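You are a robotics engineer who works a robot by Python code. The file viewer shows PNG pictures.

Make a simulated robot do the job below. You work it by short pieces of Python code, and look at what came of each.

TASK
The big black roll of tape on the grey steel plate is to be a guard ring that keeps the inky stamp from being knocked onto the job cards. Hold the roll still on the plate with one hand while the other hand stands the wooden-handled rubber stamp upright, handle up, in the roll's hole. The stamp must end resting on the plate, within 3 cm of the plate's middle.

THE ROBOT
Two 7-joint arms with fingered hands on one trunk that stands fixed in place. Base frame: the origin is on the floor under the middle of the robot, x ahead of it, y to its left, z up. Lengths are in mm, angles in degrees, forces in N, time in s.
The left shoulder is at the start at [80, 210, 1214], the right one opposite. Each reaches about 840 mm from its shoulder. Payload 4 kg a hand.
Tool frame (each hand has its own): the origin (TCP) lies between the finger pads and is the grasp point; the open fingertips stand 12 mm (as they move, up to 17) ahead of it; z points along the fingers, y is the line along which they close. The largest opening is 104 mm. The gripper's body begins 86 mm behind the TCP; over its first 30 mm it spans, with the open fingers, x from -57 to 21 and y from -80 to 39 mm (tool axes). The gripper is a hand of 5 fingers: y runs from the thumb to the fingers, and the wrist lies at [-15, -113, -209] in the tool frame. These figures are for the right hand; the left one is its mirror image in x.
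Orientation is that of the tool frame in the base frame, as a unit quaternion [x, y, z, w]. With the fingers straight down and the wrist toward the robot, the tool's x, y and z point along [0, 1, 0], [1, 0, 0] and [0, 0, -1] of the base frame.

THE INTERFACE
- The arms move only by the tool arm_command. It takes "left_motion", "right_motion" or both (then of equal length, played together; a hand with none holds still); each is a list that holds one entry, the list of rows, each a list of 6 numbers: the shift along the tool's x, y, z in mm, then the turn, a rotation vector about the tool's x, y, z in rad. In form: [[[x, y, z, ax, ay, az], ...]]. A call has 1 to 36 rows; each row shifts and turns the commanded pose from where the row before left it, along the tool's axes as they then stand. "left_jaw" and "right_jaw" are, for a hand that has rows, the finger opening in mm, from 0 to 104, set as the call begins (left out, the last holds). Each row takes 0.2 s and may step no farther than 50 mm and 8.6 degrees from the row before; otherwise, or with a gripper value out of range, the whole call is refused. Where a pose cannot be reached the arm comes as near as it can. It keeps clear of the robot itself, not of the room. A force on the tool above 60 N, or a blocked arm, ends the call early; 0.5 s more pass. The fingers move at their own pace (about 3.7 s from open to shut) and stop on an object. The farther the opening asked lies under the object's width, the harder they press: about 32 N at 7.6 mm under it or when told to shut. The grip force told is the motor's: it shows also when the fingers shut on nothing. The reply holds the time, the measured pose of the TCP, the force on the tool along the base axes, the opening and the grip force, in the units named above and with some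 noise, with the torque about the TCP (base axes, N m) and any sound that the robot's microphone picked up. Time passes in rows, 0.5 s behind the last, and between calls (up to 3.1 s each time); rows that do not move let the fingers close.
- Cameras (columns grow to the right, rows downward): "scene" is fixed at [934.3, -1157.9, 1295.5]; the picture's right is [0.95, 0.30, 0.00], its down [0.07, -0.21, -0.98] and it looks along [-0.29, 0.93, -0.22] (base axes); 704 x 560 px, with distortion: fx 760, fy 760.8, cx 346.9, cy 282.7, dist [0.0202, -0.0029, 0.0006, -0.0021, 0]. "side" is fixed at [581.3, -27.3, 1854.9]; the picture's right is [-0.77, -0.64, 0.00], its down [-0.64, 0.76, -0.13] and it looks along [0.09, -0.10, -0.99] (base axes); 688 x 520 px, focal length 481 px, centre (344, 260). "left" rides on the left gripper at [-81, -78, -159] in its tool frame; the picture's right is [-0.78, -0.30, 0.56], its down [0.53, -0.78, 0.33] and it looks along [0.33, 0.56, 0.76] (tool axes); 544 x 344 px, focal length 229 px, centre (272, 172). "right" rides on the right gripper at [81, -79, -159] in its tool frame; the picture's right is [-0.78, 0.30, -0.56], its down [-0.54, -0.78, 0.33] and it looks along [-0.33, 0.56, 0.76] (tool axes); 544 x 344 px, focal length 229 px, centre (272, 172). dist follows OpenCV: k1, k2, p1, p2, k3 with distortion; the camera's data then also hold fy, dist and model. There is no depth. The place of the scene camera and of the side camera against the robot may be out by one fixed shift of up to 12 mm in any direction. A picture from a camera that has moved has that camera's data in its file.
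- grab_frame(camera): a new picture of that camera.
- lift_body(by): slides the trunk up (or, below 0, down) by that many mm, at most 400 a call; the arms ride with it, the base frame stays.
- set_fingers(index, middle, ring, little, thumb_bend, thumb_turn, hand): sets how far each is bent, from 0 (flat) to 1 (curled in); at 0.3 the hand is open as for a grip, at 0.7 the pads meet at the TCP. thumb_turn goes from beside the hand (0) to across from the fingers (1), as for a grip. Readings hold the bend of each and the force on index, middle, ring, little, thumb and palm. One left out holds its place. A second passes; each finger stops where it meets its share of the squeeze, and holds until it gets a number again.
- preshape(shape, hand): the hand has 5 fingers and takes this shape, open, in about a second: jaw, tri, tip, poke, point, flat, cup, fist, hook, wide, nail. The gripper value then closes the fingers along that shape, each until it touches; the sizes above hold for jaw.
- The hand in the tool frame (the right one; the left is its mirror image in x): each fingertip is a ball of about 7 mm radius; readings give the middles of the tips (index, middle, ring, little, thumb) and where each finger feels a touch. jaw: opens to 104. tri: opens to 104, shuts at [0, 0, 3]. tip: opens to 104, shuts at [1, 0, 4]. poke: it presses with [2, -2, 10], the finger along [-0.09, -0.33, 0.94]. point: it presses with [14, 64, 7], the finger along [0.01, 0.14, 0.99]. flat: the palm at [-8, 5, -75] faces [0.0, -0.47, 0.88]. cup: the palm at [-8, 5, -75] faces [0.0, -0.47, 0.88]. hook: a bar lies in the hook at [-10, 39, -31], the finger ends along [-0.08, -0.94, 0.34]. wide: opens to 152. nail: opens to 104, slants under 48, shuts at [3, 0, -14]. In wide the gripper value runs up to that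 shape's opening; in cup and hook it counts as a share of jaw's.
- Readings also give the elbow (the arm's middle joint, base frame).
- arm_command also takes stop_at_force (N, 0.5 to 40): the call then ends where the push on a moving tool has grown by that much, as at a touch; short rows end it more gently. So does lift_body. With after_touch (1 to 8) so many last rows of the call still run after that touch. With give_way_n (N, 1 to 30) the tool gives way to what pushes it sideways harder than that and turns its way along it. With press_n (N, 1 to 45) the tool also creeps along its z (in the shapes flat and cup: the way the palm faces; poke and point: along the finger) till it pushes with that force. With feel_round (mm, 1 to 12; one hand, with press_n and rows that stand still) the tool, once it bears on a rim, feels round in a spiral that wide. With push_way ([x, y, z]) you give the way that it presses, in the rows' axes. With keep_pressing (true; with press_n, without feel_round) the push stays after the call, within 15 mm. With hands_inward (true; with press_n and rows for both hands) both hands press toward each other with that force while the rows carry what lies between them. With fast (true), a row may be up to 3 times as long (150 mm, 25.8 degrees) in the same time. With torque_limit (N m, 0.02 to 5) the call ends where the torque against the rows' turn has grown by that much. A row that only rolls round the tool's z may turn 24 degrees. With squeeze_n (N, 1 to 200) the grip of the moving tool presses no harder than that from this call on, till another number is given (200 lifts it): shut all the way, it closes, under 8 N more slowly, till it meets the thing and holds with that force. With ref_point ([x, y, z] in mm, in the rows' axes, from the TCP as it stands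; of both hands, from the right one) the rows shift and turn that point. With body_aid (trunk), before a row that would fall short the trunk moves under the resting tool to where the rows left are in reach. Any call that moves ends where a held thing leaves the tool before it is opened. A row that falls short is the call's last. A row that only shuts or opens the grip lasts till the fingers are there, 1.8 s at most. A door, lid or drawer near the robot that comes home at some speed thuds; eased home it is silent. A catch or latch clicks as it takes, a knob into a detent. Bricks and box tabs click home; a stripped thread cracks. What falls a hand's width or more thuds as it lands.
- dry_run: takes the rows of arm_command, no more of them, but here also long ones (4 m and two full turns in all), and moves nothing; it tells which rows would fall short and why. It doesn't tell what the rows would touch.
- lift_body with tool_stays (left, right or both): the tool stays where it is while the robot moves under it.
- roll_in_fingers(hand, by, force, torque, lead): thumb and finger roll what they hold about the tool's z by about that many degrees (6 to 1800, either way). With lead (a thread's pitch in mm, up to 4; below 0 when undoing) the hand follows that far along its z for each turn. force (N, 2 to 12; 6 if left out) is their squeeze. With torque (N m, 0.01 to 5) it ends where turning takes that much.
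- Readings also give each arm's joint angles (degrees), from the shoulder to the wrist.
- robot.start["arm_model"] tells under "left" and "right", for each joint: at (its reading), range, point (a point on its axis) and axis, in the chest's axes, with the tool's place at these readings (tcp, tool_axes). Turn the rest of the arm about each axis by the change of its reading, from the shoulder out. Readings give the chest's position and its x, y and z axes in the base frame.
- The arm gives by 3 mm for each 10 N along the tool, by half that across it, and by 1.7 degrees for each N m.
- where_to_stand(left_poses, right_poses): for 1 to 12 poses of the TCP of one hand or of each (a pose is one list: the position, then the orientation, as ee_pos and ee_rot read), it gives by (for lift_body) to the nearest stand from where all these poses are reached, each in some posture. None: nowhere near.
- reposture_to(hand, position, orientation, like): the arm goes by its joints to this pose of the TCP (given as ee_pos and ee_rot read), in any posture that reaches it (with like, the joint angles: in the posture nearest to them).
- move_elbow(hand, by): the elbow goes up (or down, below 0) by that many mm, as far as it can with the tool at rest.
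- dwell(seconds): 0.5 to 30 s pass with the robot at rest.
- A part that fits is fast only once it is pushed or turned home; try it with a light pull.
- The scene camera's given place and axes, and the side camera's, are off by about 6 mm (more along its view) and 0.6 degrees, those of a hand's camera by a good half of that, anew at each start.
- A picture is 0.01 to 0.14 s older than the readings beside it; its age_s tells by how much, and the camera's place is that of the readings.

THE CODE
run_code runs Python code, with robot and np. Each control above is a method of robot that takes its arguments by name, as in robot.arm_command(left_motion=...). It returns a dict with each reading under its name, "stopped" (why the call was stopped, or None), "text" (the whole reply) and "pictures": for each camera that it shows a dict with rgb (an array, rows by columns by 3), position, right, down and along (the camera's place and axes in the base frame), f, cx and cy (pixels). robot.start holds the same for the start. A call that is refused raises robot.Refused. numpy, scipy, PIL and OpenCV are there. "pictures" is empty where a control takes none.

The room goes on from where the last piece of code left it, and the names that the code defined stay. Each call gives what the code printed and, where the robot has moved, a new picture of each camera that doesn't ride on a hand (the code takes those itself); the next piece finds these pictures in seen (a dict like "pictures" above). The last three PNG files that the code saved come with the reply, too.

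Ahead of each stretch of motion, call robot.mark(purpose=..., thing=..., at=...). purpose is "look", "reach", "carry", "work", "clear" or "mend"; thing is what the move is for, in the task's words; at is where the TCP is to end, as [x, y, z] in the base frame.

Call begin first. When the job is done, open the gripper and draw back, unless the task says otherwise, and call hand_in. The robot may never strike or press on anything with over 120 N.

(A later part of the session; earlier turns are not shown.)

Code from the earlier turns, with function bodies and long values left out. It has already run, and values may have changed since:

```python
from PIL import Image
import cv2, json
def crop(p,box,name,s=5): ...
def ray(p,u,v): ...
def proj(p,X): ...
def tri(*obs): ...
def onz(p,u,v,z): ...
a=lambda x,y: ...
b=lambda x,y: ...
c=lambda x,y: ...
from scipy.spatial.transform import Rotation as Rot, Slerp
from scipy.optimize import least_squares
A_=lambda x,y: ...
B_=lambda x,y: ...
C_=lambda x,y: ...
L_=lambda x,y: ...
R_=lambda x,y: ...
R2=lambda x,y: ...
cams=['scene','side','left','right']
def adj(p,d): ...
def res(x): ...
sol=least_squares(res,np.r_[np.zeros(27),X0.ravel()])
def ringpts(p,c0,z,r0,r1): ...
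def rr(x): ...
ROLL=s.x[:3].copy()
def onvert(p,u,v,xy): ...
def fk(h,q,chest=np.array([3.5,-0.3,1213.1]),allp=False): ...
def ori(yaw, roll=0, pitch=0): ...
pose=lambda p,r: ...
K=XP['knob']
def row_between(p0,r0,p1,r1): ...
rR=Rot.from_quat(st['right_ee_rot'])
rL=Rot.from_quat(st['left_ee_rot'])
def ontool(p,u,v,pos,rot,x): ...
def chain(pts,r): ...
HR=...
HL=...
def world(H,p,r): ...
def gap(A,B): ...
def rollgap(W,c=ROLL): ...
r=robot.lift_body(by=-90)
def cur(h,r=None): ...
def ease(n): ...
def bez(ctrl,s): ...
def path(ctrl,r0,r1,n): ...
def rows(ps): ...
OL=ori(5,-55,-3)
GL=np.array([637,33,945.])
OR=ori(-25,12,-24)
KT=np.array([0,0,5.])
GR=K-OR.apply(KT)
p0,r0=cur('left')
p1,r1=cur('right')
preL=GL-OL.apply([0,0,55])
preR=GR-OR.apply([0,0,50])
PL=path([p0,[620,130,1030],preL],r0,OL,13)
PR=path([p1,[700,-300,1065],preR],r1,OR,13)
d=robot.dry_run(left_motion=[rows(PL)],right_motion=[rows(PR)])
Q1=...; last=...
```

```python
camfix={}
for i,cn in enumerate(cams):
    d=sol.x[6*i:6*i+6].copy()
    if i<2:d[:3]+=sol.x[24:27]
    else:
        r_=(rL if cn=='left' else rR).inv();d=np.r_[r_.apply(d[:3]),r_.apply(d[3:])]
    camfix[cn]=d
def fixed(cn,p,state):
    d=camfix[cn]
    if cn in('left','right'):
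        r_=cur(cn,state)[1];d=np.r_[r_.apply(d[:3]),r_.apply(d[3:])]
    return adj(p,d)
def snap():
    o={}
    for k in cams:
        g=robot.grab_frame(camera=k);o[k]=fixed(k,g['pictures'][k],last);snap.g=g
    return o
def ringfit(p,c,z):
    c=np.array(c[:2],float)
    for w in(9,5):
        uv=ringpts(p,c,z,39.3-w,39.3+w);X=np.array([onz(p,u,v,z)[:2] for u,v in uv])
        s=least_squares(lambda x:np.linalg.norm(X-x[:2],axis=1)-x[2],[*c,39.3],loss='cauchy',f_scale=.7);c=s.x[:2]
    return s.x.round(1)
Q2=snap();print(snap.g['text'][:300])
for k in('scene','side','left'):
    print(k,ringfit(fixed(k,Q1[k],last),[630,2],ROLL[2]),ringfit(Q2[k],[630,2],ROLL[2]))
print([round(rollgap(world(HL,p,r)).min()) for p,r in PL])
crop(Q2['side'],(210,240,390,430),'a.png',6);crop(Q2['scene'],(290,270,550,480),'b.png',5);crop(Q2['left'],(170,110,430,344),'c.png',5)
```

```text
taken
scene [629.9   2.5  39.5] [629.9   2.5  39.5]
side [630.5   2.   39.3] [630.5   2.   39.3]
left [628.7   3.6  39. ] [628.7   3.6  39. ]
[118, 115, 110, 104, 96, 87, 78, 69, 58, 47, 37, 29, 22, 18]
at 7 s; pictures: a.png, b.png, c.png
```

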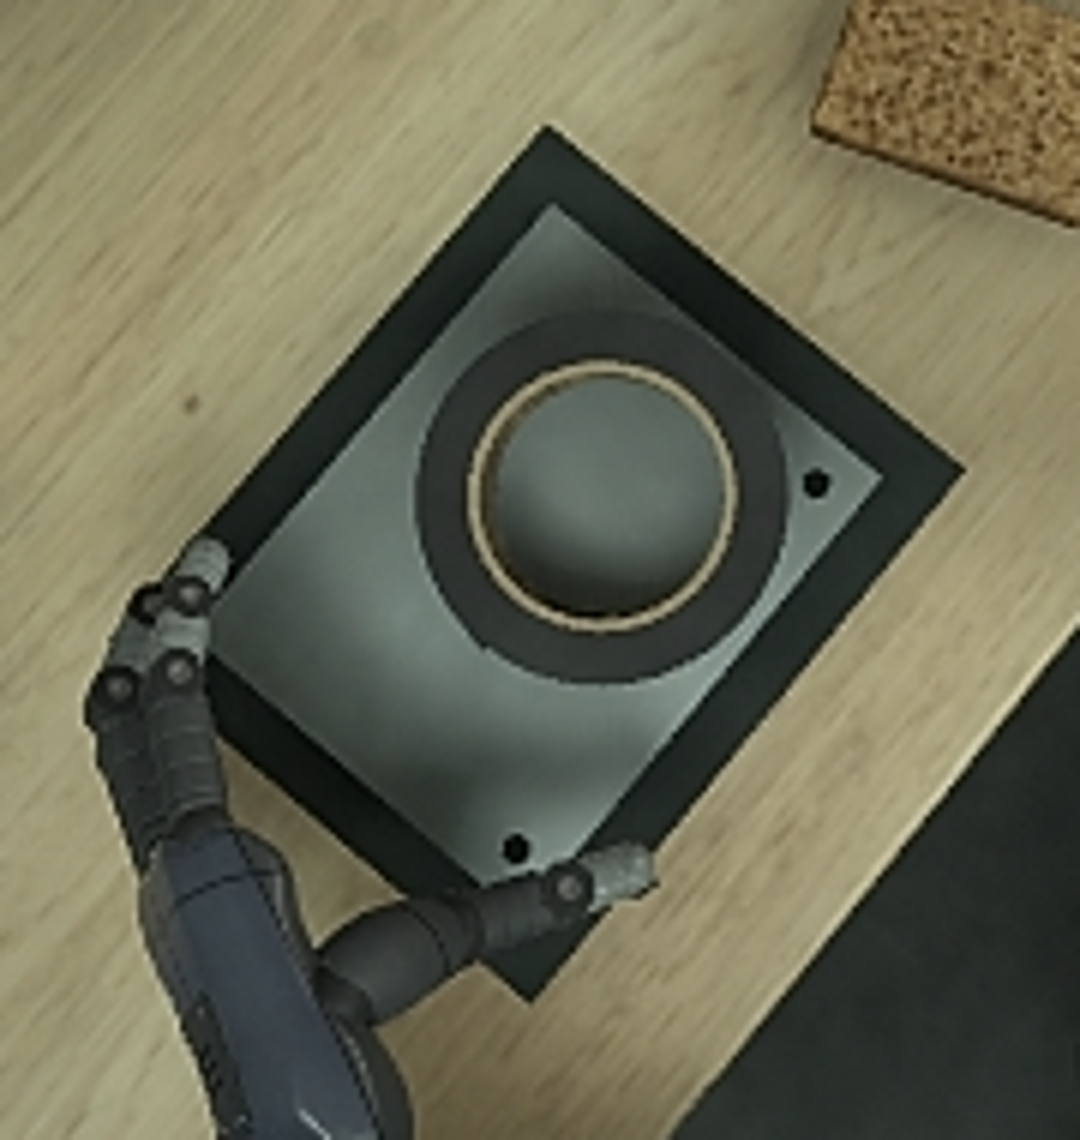

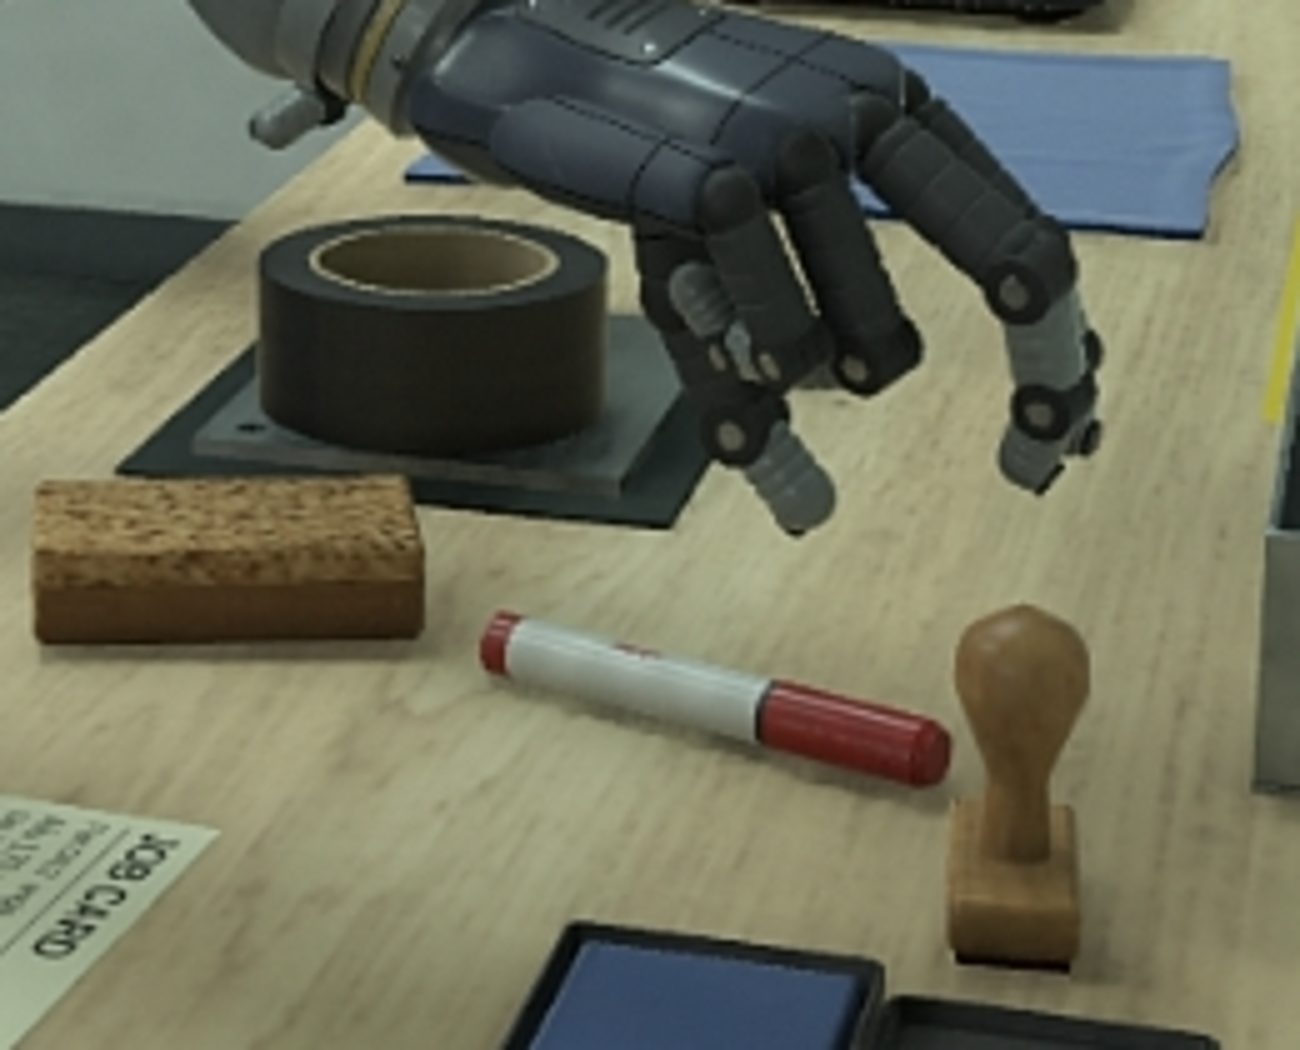

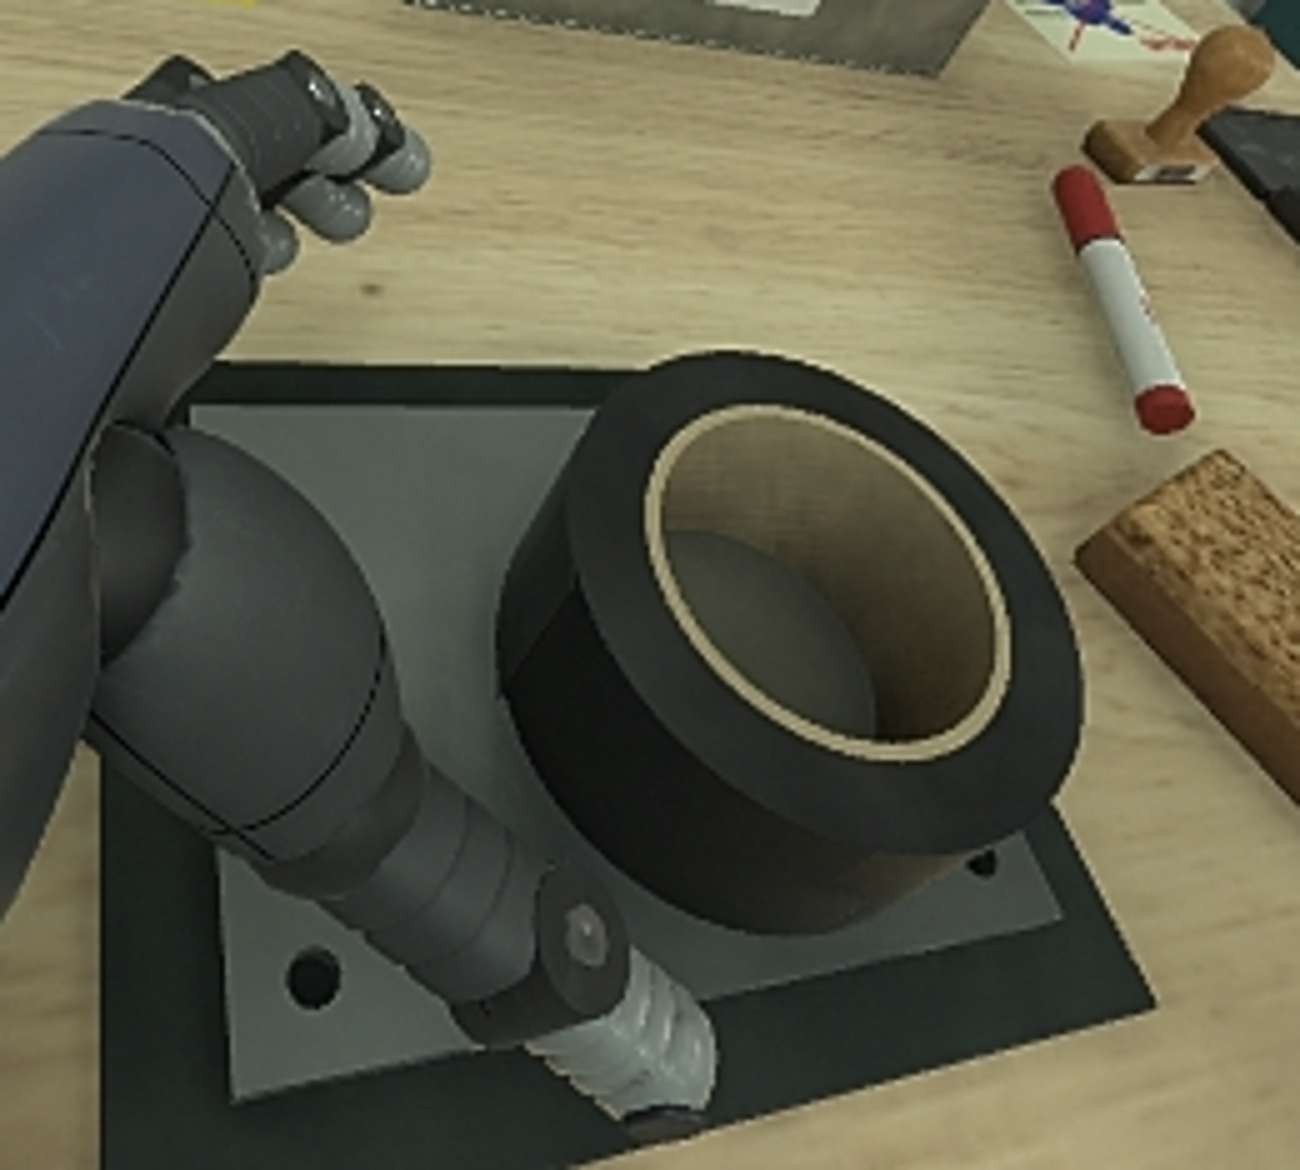

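```python
def overlay(p,X,box,name,s=6,rad=None):
    im=np.array(Image.fromarray(p['rgb']).crop(box).resize(((box[2]-box[0])*s,(box[3]-box[1])*s),Image.BICUBIC))
    X=np.atleast_2d(X)
    for i,(x,uv) in enumerate(zip(X,proj(p,X))):
        c=tuple(int(round(t)) for t in (uv-box[:2])*s);cv2.circle(im,c,2,(255,0,0),-1)
        if rad is not None and rad[i]>0:
            v=x-p['position'];v/=np.linalg.norm(v);e1=np.cross(v,[.3,.5,.8]);e1/=np.linalg.norm(e1);e2=np.cross(v,e1)
            t=np.linspace(0,2*np.pi,40);pp=(proj(p,x+rad[i]*(np.outer(np.cos(t),e1)+np.outer(np.sin(t),e2)))-box[:2])*s
            cv2.polylines(im,[pp.round().astype(np.int32)],True,(0,255,0),1)
    Image.fromarray(im).save(name)
def tips(h,s=None):
    s=s or last;p,r=cur(h,s);return r.apply(s[h+'_fingertips'])+p
X=np.r_[tips('right')[[0,1,4]],[K]]
overlay(Q2['right'],X,(180,130,320,280),'a.png',7,[7,7,7,15.3])
overlay(Q2['scene'],X,(410,320,540,470),'b.png',7,[7,7,7,15.3])
overlay(Q2['left'],X,(370,70,490,160),'c.png',9,[7,7,7,15.3])
```

```text
at 7 s; pictures: a.png, b.png, c.png
```

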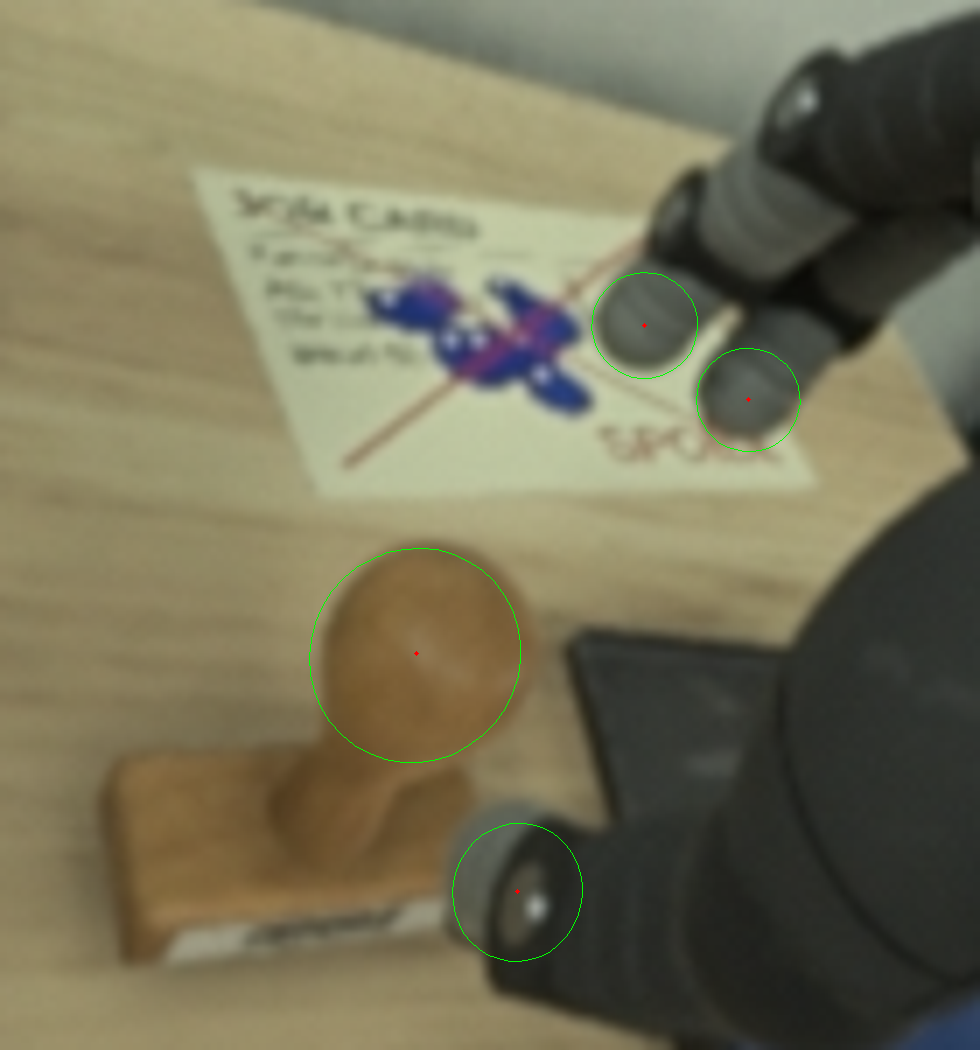

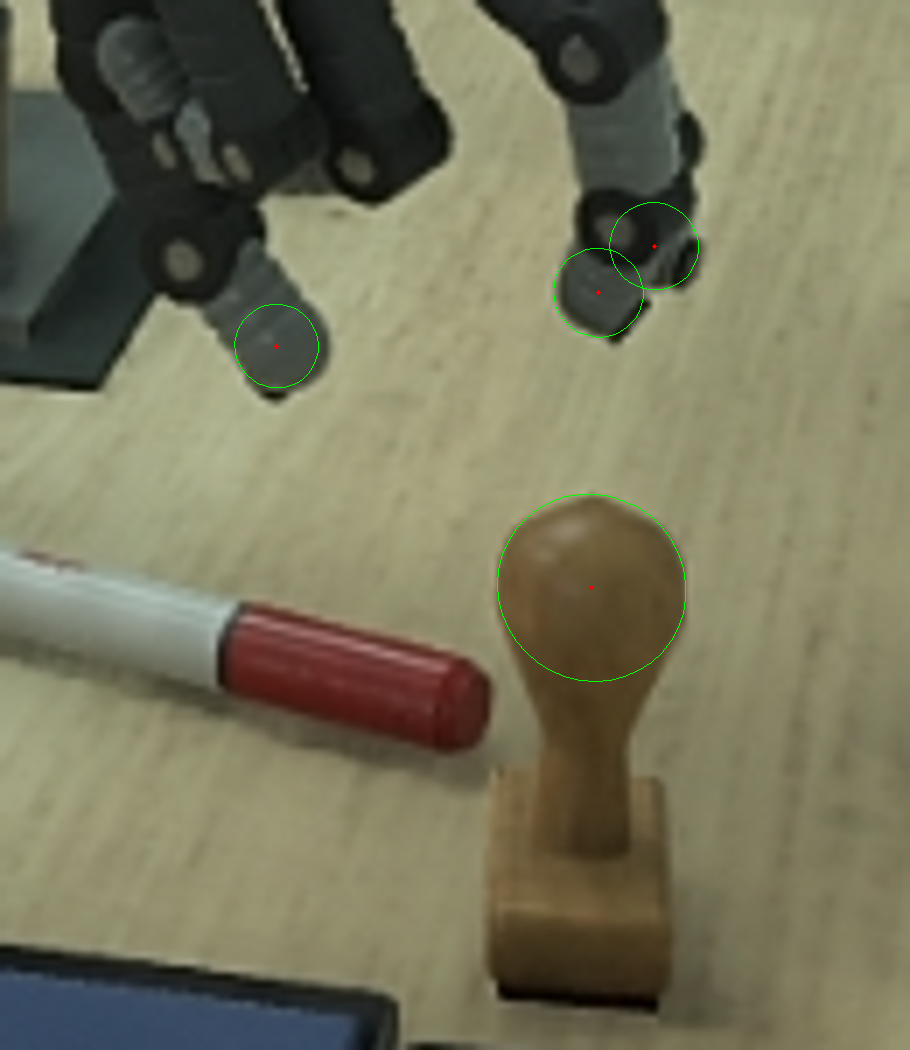

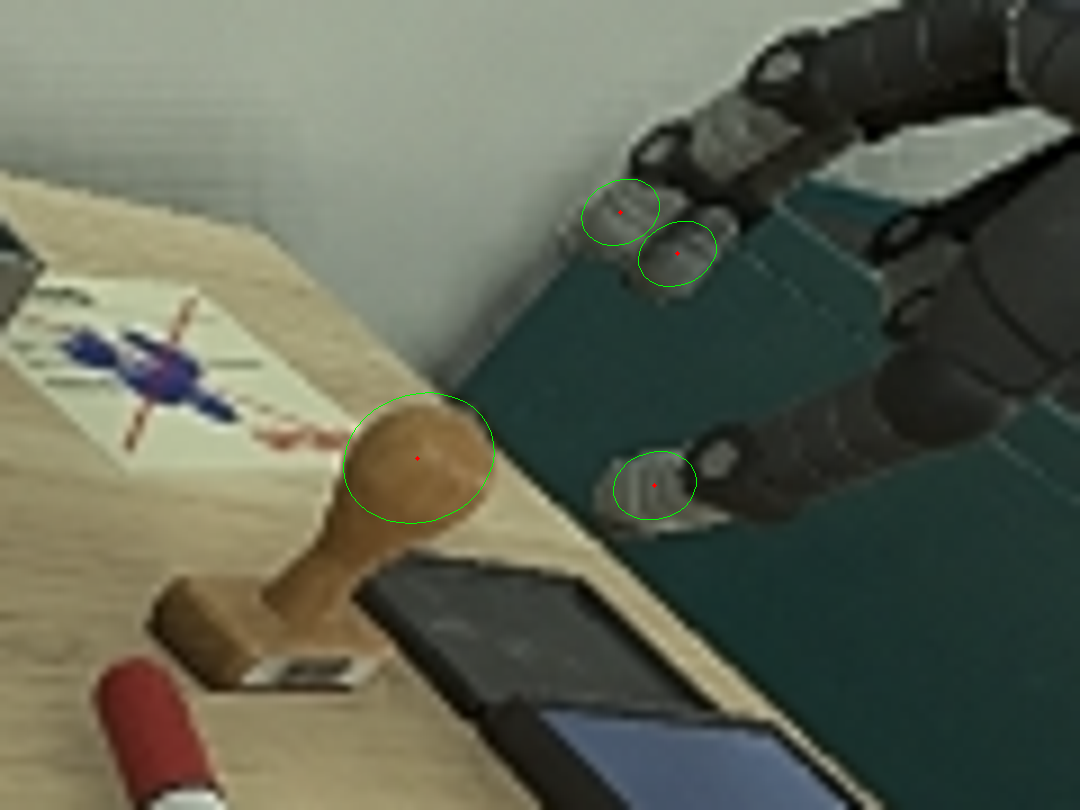

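```python
K=np.array([856.3,-319.6,961.3]);KT=np.array([0,1,3.]);GR=K-OR.apply(KT)
ROLL2=np.array([629.6,2.6,956.8]);GL=np.array([629.8,2.0,945.])
p0,r0=cur('left');p1,r1=cur('right')
PL=path([p0,[630,35,958],GL],r0,OL,8);PR=path([p1,GR],r1,OR,8)
g=rollgap(world(HL,GL,OL),ROLL2);print(np.sort(g)[:5],HL[g<1].round())
d=robot.dry_run(left_motion=[rows(PL)],right_motion=[rows(PR)]);print(d['text'])
if d['text'].startswith('every row'):
    robot.mark(purpose="reach",thing="roll of tape (left hand) and rubber stamp (right hand)",at=[float(x) for x in GL.round()])
    last=robot.arm_command(left_motion=[rows(PL)],right_motion=[rows(PR)])
    print(last['text']);print(GL,GR)
    Q=snap()
    X=np.r_[tips('right')[[0,1,4]],[K]]
    overlay(Q['right'],X,(180,130,320,280),'a.png',7,[7,7,8.5,15.3])
    overlay(Q['scene'],X,(410,330,540,480),'b.png',7,[7,7,8.5,15.3])
    crop(Q['side'],(210,240,390,430),'c.png',6)
    for k in('side','left'):print(k,ringfit(Q[k],ROLL2,ROLL2[2]))
```

```text
[-7.54813088 -6.94632243 -6.94632243 -6.56003601 -6.55694297] [[-11.  59. -17.   9.]
 [-10.  60. -14.   9.]
 [-10.  60. -14.   9.]
 [ -9.  61. -12.   9.]
 [ -9.  61. -10.   9.]
 [ -8.  62.  -8.   9.]
 [ -8.  63.  -5.   9.]
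 [ -7.  64.  -3.   9.]
 [ -7.  64.  -1.   9.]
 [ -6.  65.   1.   9.]
 [ 11.  66.  -0.   9.]
 [ 11.  65.   2.   9.]
 [ 28.  64.  -3.   9.]
 [ 28.  63.  -1.   9.]
 [ -0. -44. -50.  14.]
 [ -0. -48. -42.   9.]
 [ -0. -50. -38.   9.]
 [ -0. -51. -33.   9.]
 [ -0. -53. -29.   9.]
 [ -0. -55. -25.   9.]
 [ -0. -57. -21.   9.]
 [ -0. -57. -21.   9.]
 [ -0. -58. -18.   9.]
 [ -0. -59. -15.   9.]
 [ -0. -60. -12.   9.]
 [ -0. -62.  -9.   9.]
 [ -0. -63.  -6.   9.]
 [ -0. -64.  -3.   9.]
 [ -0. -65.   0.   9.]]
every row is in reach
left fingertips at the last pose, as now bent (base frame): [[706.0, 14.0, 959.0], [707.0, 23.0, 945.0], [707.0, 36.0, 933.0], [700.0, 62.0, 932.0], [552.0, 5.0, 946.0]]
right fingertips at the last pose, as now bent (base frame): [[888.0, -325.0, 977.0], [882.0, -341.0, 973.0], [815.0, -341.0, 1006.0], [807.0, -352.0, 1009.0], [826.0, -305.0, 947.0]]
time_s: 9.5
left_ee_pos: [631.2, 2.9, 944.7]
left_ee_rot: [0.607, 0.646, -0.295, 0.357]
left_force: [-0.3, -0.2, 0.2]
left_moment: [0.01, -0.02, -0.03]
left_finger_gap: 139.5
left_finger_force: 0.2
left_shape: wide
left_bend: [0.19, 0.2, 0.17, 0.07, 0.0, 1.0]
left_finger forces: [0.1, 0.0, 0.0, 0.0, 0.0, 0.0]
left_fingertips: [[-6.1, 75.3, -8.9], [11.2, 77.0, -8.1], [28.4, 77.7, -11.7], [44.0, 73.5, -33.2], [-0.1, -78.3, -9.0]]
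left_joint angles: [-41.7, 54.0, 61.5, 83.4, 9.6, -77.9, 1.8]
left_elbow: [246.1, 38.6, 937.7]
right_ee_pos: [855.5, -319.6, 964.1]
right_ee_rot: [0.808, 0.541, 0.198, 0.12]
right_force: [-0.7, 0.0, 0.3]
right_moment: [-0.03, -0.01, -0.01]
right_finger_gap: 55.5
right_finger_force: 0.0
right_shape: tri
right_bend: [0.48, 0.49, 0.95, 0.96, 0.49, 1.0]
right_finger forces: [0.0, 0.0, 0.0, 0.0, 0.0, 0.0]
right_fingertips: [[8.8, 35.4, 4.2], [-9.3, 34.6, 3.7], [-24.7, -6.6, -55.2], [-37.2, -8.6, -61.5], [-0.1, -37.1, 2.5]]
right_joint angles: [-0.8, 84.3, 67.0, 19.4, -61.3, -29.9, 6.6]
right_elbow: [377.4, -191.4, 1086.3]
left joints allow a turn about the tool's z of: [110.0, -130.0]
right joints allow a turn about the tool's z of: [0.0, 0.0]
trunk travel left (down, up): [-499.0, 341.0]
chest position: [3.7, -0.1, 1124.5]
chest axes: [[1.0, 0.0, -0.0036], [0.0, 1.0, 0.0007], [0.0036, -0.0007, 1.0]]
[629.8   2.  945. ] [ 854.1267253  -319.27480087  963.57401025]
side [630.5   2.   39.3]
left [630.7   2.7  39.4]
at 10 s; pictures: scene, side, a.png, b.png, c.png
```

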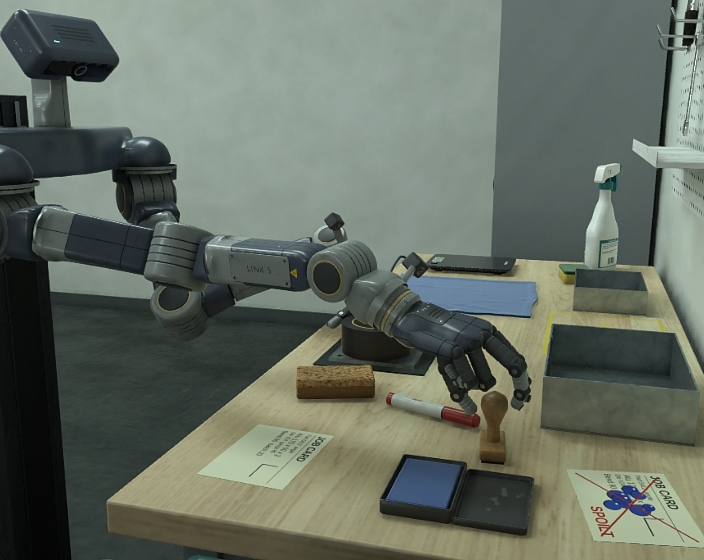

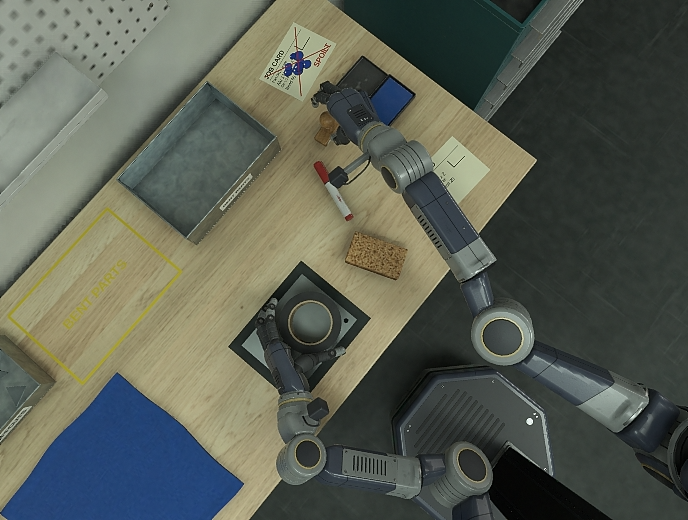

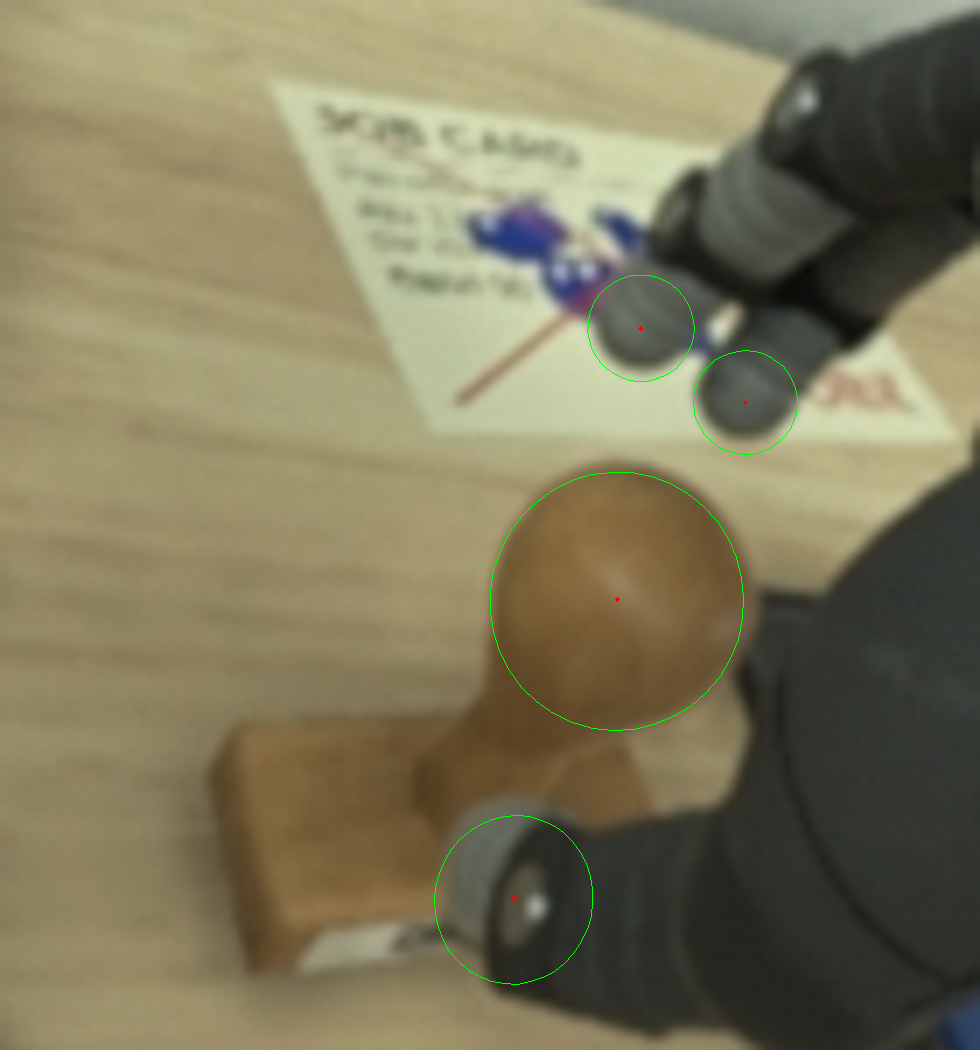

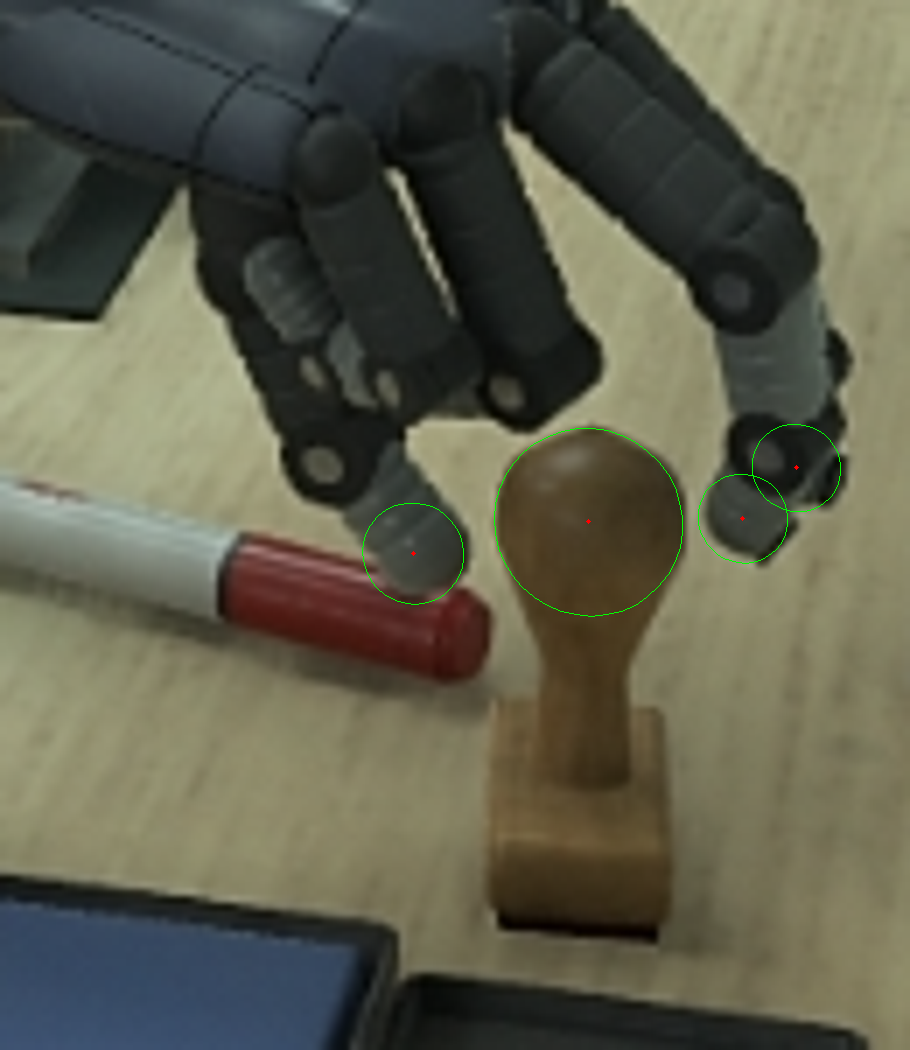

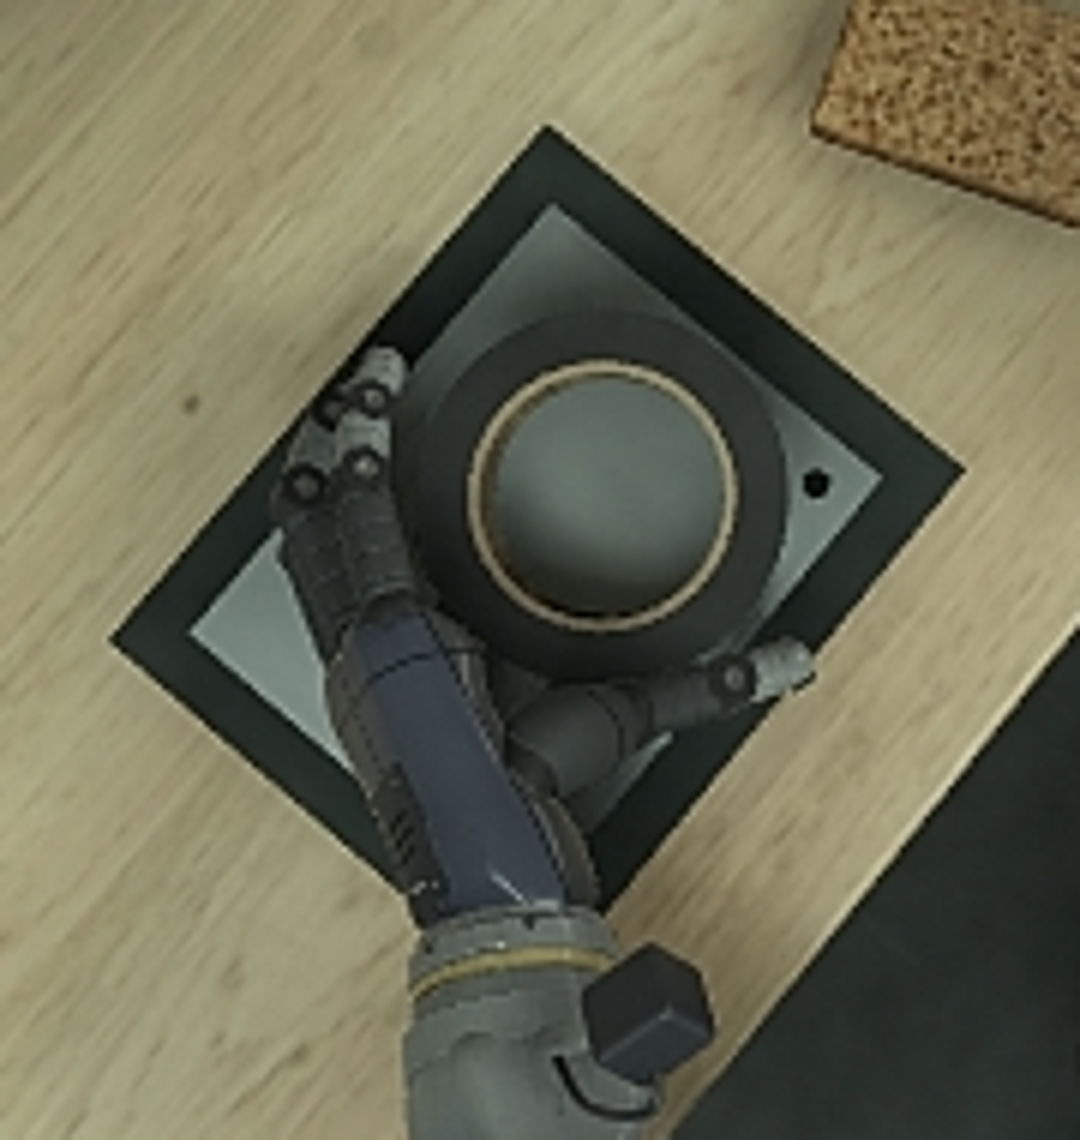

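```python
Qpre=Q;Spre=last
Z=[0.]*6
robot.mark(purpose="reach",thing="roll of tape (left hand) and rubber stamp (right hand)",at=[float(x) for x in GL.round()])
last=robot.arm_command(left_motion=[[Z]*3],right_motion=[[Z]*3],left_jaw=100,right_jaw=15,squeeze_n=10)
print(last['text'])
Q=snap()
X=np.r_[tips('right')[[0,1,4]],[K]]
overlay(Q['right'],X,(180,130,320,280),'a.png',7,[7,7,8.5,15.3])
overlay(Q['scene'],X,(410,330,540,480),'b.png',7,[7,7,8.5,15.3])
crop(Q['left'],(120,90,400,344),'c.png',4)
for k in('side','left'):print(k,ringfit(Q[k],ROLL2,ROLL2[2]))
```

```text
time_s: 10.7
left_ee_pos: [631.3, 2.9, 944.4]
left_ee_rot: [0.607, 0.646, -0.295, 0.357]
left_force: [-0.5, -0.5, 1.2]
left_mean force: [-0.1, 0.04, 0.1]
left_moment: [0.03, 0.01, -0.01]
left_finger_gap: 122.4
left_finger_force: 0.1
left_shape: wide
left_bend: [0.29, 0.27, 0.3, 0.32, 0.02, 1.0]
left_finger forces: [0.0, 0.1, 0.1, 0.1, 0.1, 0.1]
left_fingertips: [[-5.5, 62.1, 0.3], [10.4, 64.8, 1.6], [27.8, 59.8, 0.9], [43.0, 55.4, -18.1], [-0.4, -70.5, -4.8]]
left_joint angles: [-41.7, 54.0, 61.5, 83.4, 9.6, -77.9, 1.8]
left_elbow: [246.1, 38.6, 937.7]
right_ee_pos: [855.6, -319.5, 963.9]
right_ee_rot: [0.809, 0.541, 0.197, 0.118]
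right_force: [1.1, 0.2, -0.1]
right_mean force: [0.18, 0.09, 0.28]
right_moment: [-0.05, 0.0, 0.0]
right_finger_gap: 25.3
right_finger_force: 9.7
right_shape: tri
right_bend: [0.62, 0.62, 0.97, 0.98, 0.6, 1.0]
right_finger forces: [3.2, 4.2, 0.0, 0.1, 7.6, 0.0]
right_fingertips: [[8.9, 17.9, 4.3], [-8.7, 19.1, 2.7], [-24.7, -6.7, -58.7], [-36.7, -7.4, -64.0], [0.1, -21.0, 2.5]]
right_touch: [[5.9, 13.2, 2.9], [-7.0, 14.3, 2.9], -, -, [0.0, -15.7, 3.6]]
right_joint angles: [-0.8, 84.3, 67.0, 19.4, -61.3, -30.0, 6.6]
right_elbow: [377.4, -191.4, 1086.3]
left joints allow a turn about the tool's z of: [110.0, -130.0]
right joints allow a turn about the tool's z of: [0.0, 0.0]
trunk travel left (down, up): [-499.0, 341.0]
chest position: [3.9, 0.0, 1124.5]
chest axes: [[1.0, 0.0, -0.0038], [0.0, 1.0, 0.0006], [0.0038, -0.0006, 1.0]]
stopped in row 1 (left hand): the held thing left the tool; the commanded pose is now the measured one
side [ 6.31e+02 -2.00e-01  3.93e+01]
left [631.7  -0.   38.7]
at 11 s; pictures: scene, side, a.png, b.png, c.png
```

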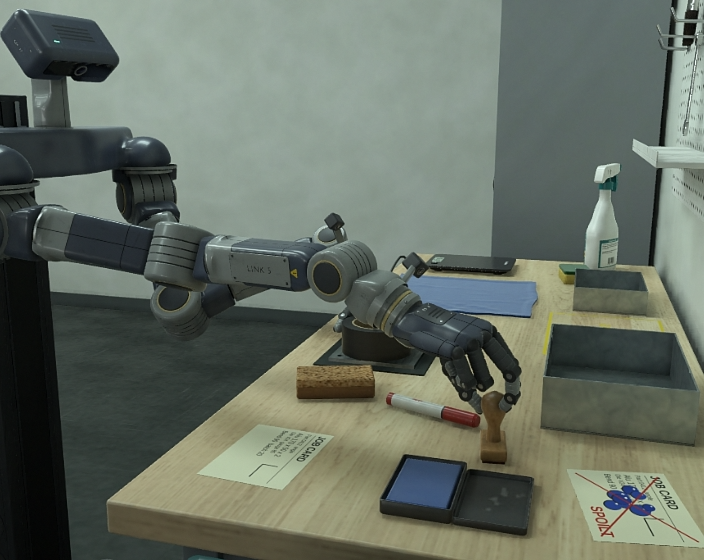

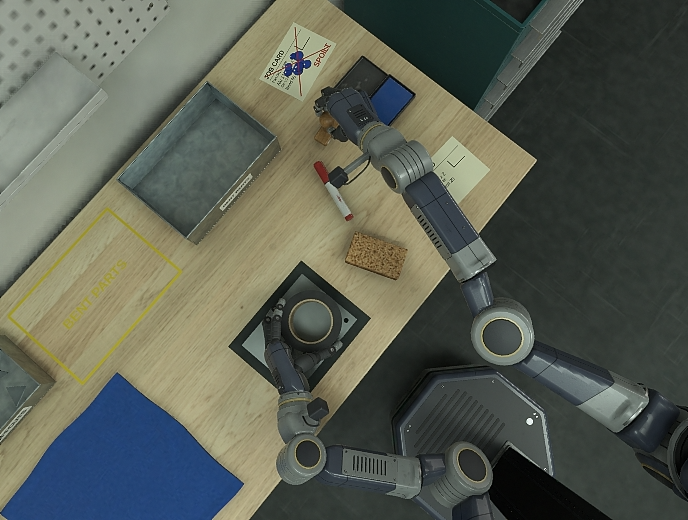

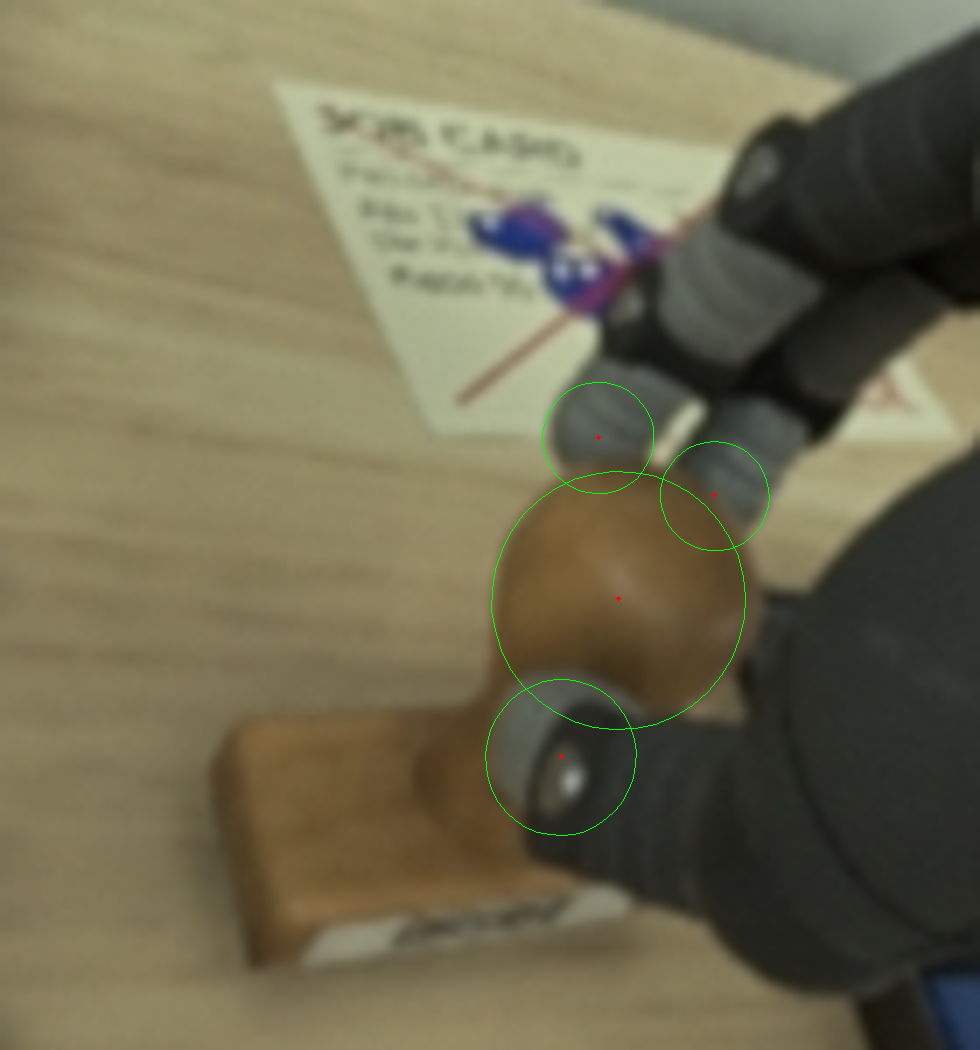

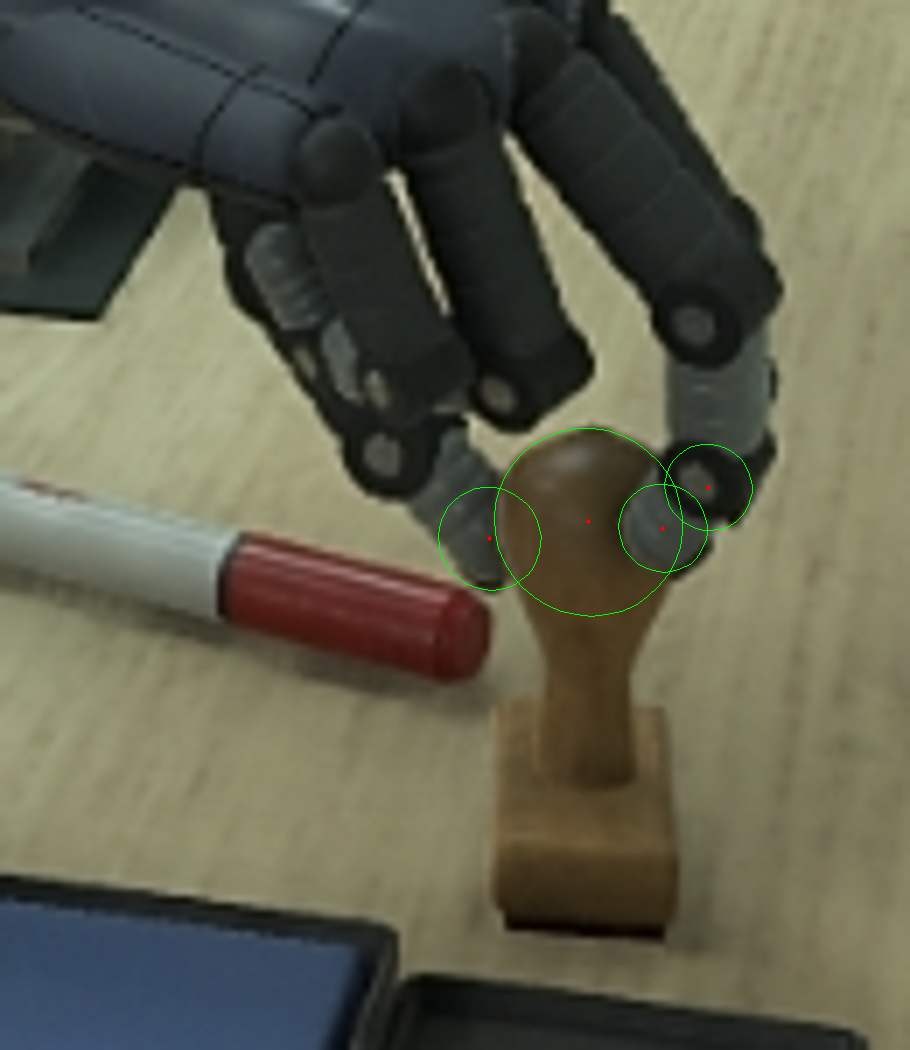

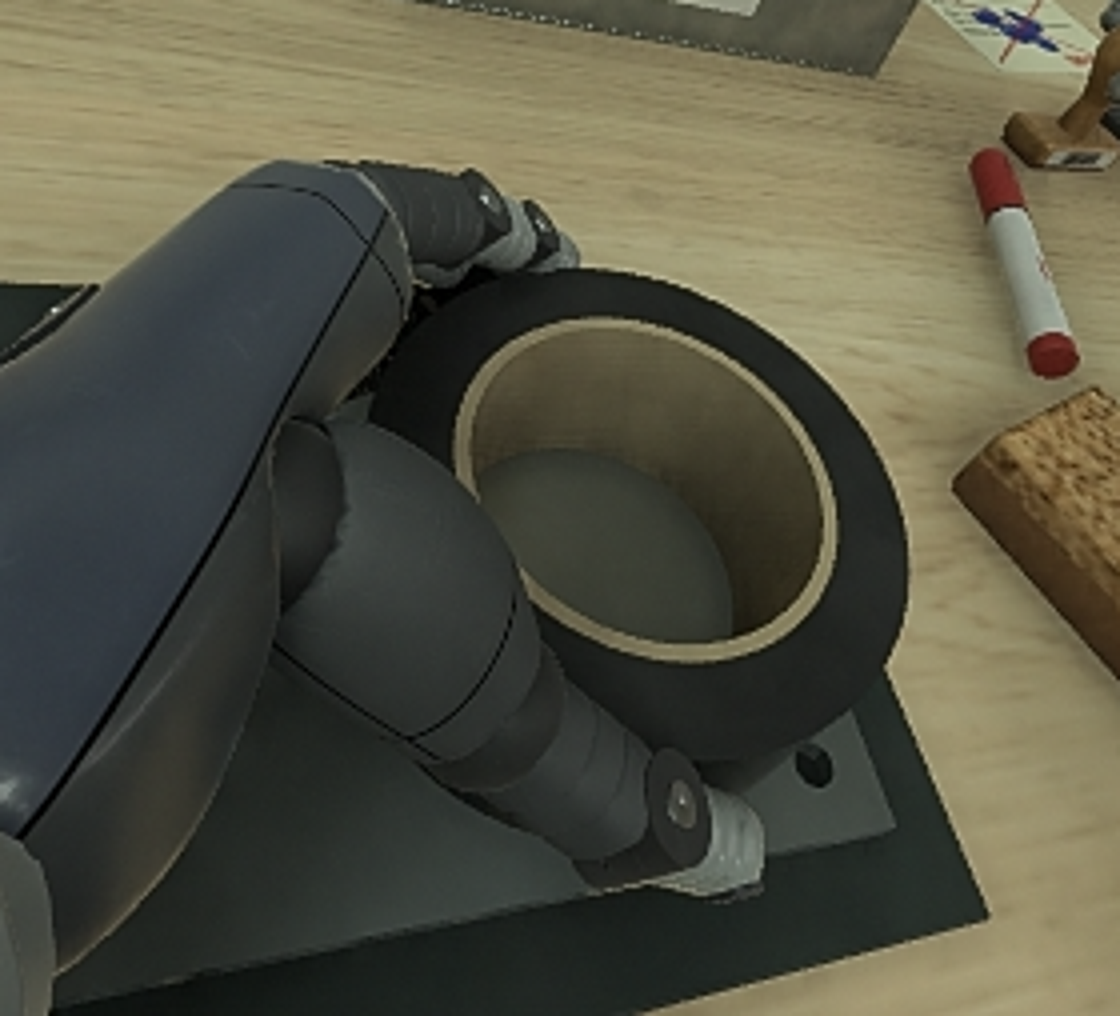

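```python
Qgrip=Q;Sgrip=last
last=robot.dwell(seconds=0.5)
print('\n'.join(l for l in last['text'].split('\n') if not l.startswith(('chest','trunk'))))
Q=snap()
for k in('side','left'):print(k,ringfit(Q[k],ROLL2,ROLL2[2]))
crop(Q['side'],(240,270,370,400),'a.png',8)
```

```text
time_s: 11.3
left_ee_pos: [631.4, 3.1, 944.9]
left_ee_rot: [0.607, 0.646, -0.295, 0.357]
left_force: [0.4, 0.8, 0.1]
left_mean force: [0.39, 0.04, 0.32]
left_moment: [0.04, -0.07, -0.01]
left_finger_gap: 113.3
left_finger_force: 9.2
left_shape: wide
left_bend: [0.29, 0.3, 0.32, 0.32, 0.16, 0.98]
left_finger forces: [3.1, 0.7, 0.0, 0.0, 3.3, 0.0]
left_fingertips: [[-5.3, 61.4, 1.3], [10.8, 59.1, 3.3], [26.3, 57.4, 1.4], [43.0, 55.4, -18.1], [0.2, -63.7, -1.4]]
left_touch: [[-7.4, 53.4, -7.4], [9.2, 52.9, 4.2], -, -, [-0.4, -57.6, 0.5]]
left_joint angles: [-41.7, 54.0, 61.5, 83.5, 9.6, -77.9, 1.7]
left_elbow: [246.1, 38.6, 937.7]
right_ee_pos: [855.5, -319.5, 964.2]
right_ee_rot: [0.809, 0.54, 0.197, 0.12]
right_force: [0.0, 0.4, 0.0]
right_mean force: [-0.14, -0.4, 0.26]
right_moment: [-0.01, 0.01, 0.0]
right_finger_gap: 25.1
right_finger_force: 7.5
right_shape: tri
right_bend: [0.62, 0.62, 1.0, 1.0, 0.59, 1.0]
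right_finger forces: [3.2, 4.0, 0.0, 0.0, 6.8, 0.0]
right_fingertips: [[8.7, 16.9, 4.0], [-9.1, 17.5, 3.7], [-24.9, -5.8, -62.8], [-36.5, -6.4, -69.3], [0.1, -21.0, 2.5]]
right_touch: [[5.7, 13.3, 3.1], [-6.9, 14.8, 3.5], -, -, [0.0, -16.1, 3.3]]
right_joint angles: [-0.8, 84.3, 67.0, 19.4, -61.3, -30.0, 6.6]
right_elbow: [377.4, -191.4, 1086.3]
side [631.9  -2.1  39.3]
left [631.9  -1.5  39.3]
at 11 s; pictures: scene, side, a.png
```

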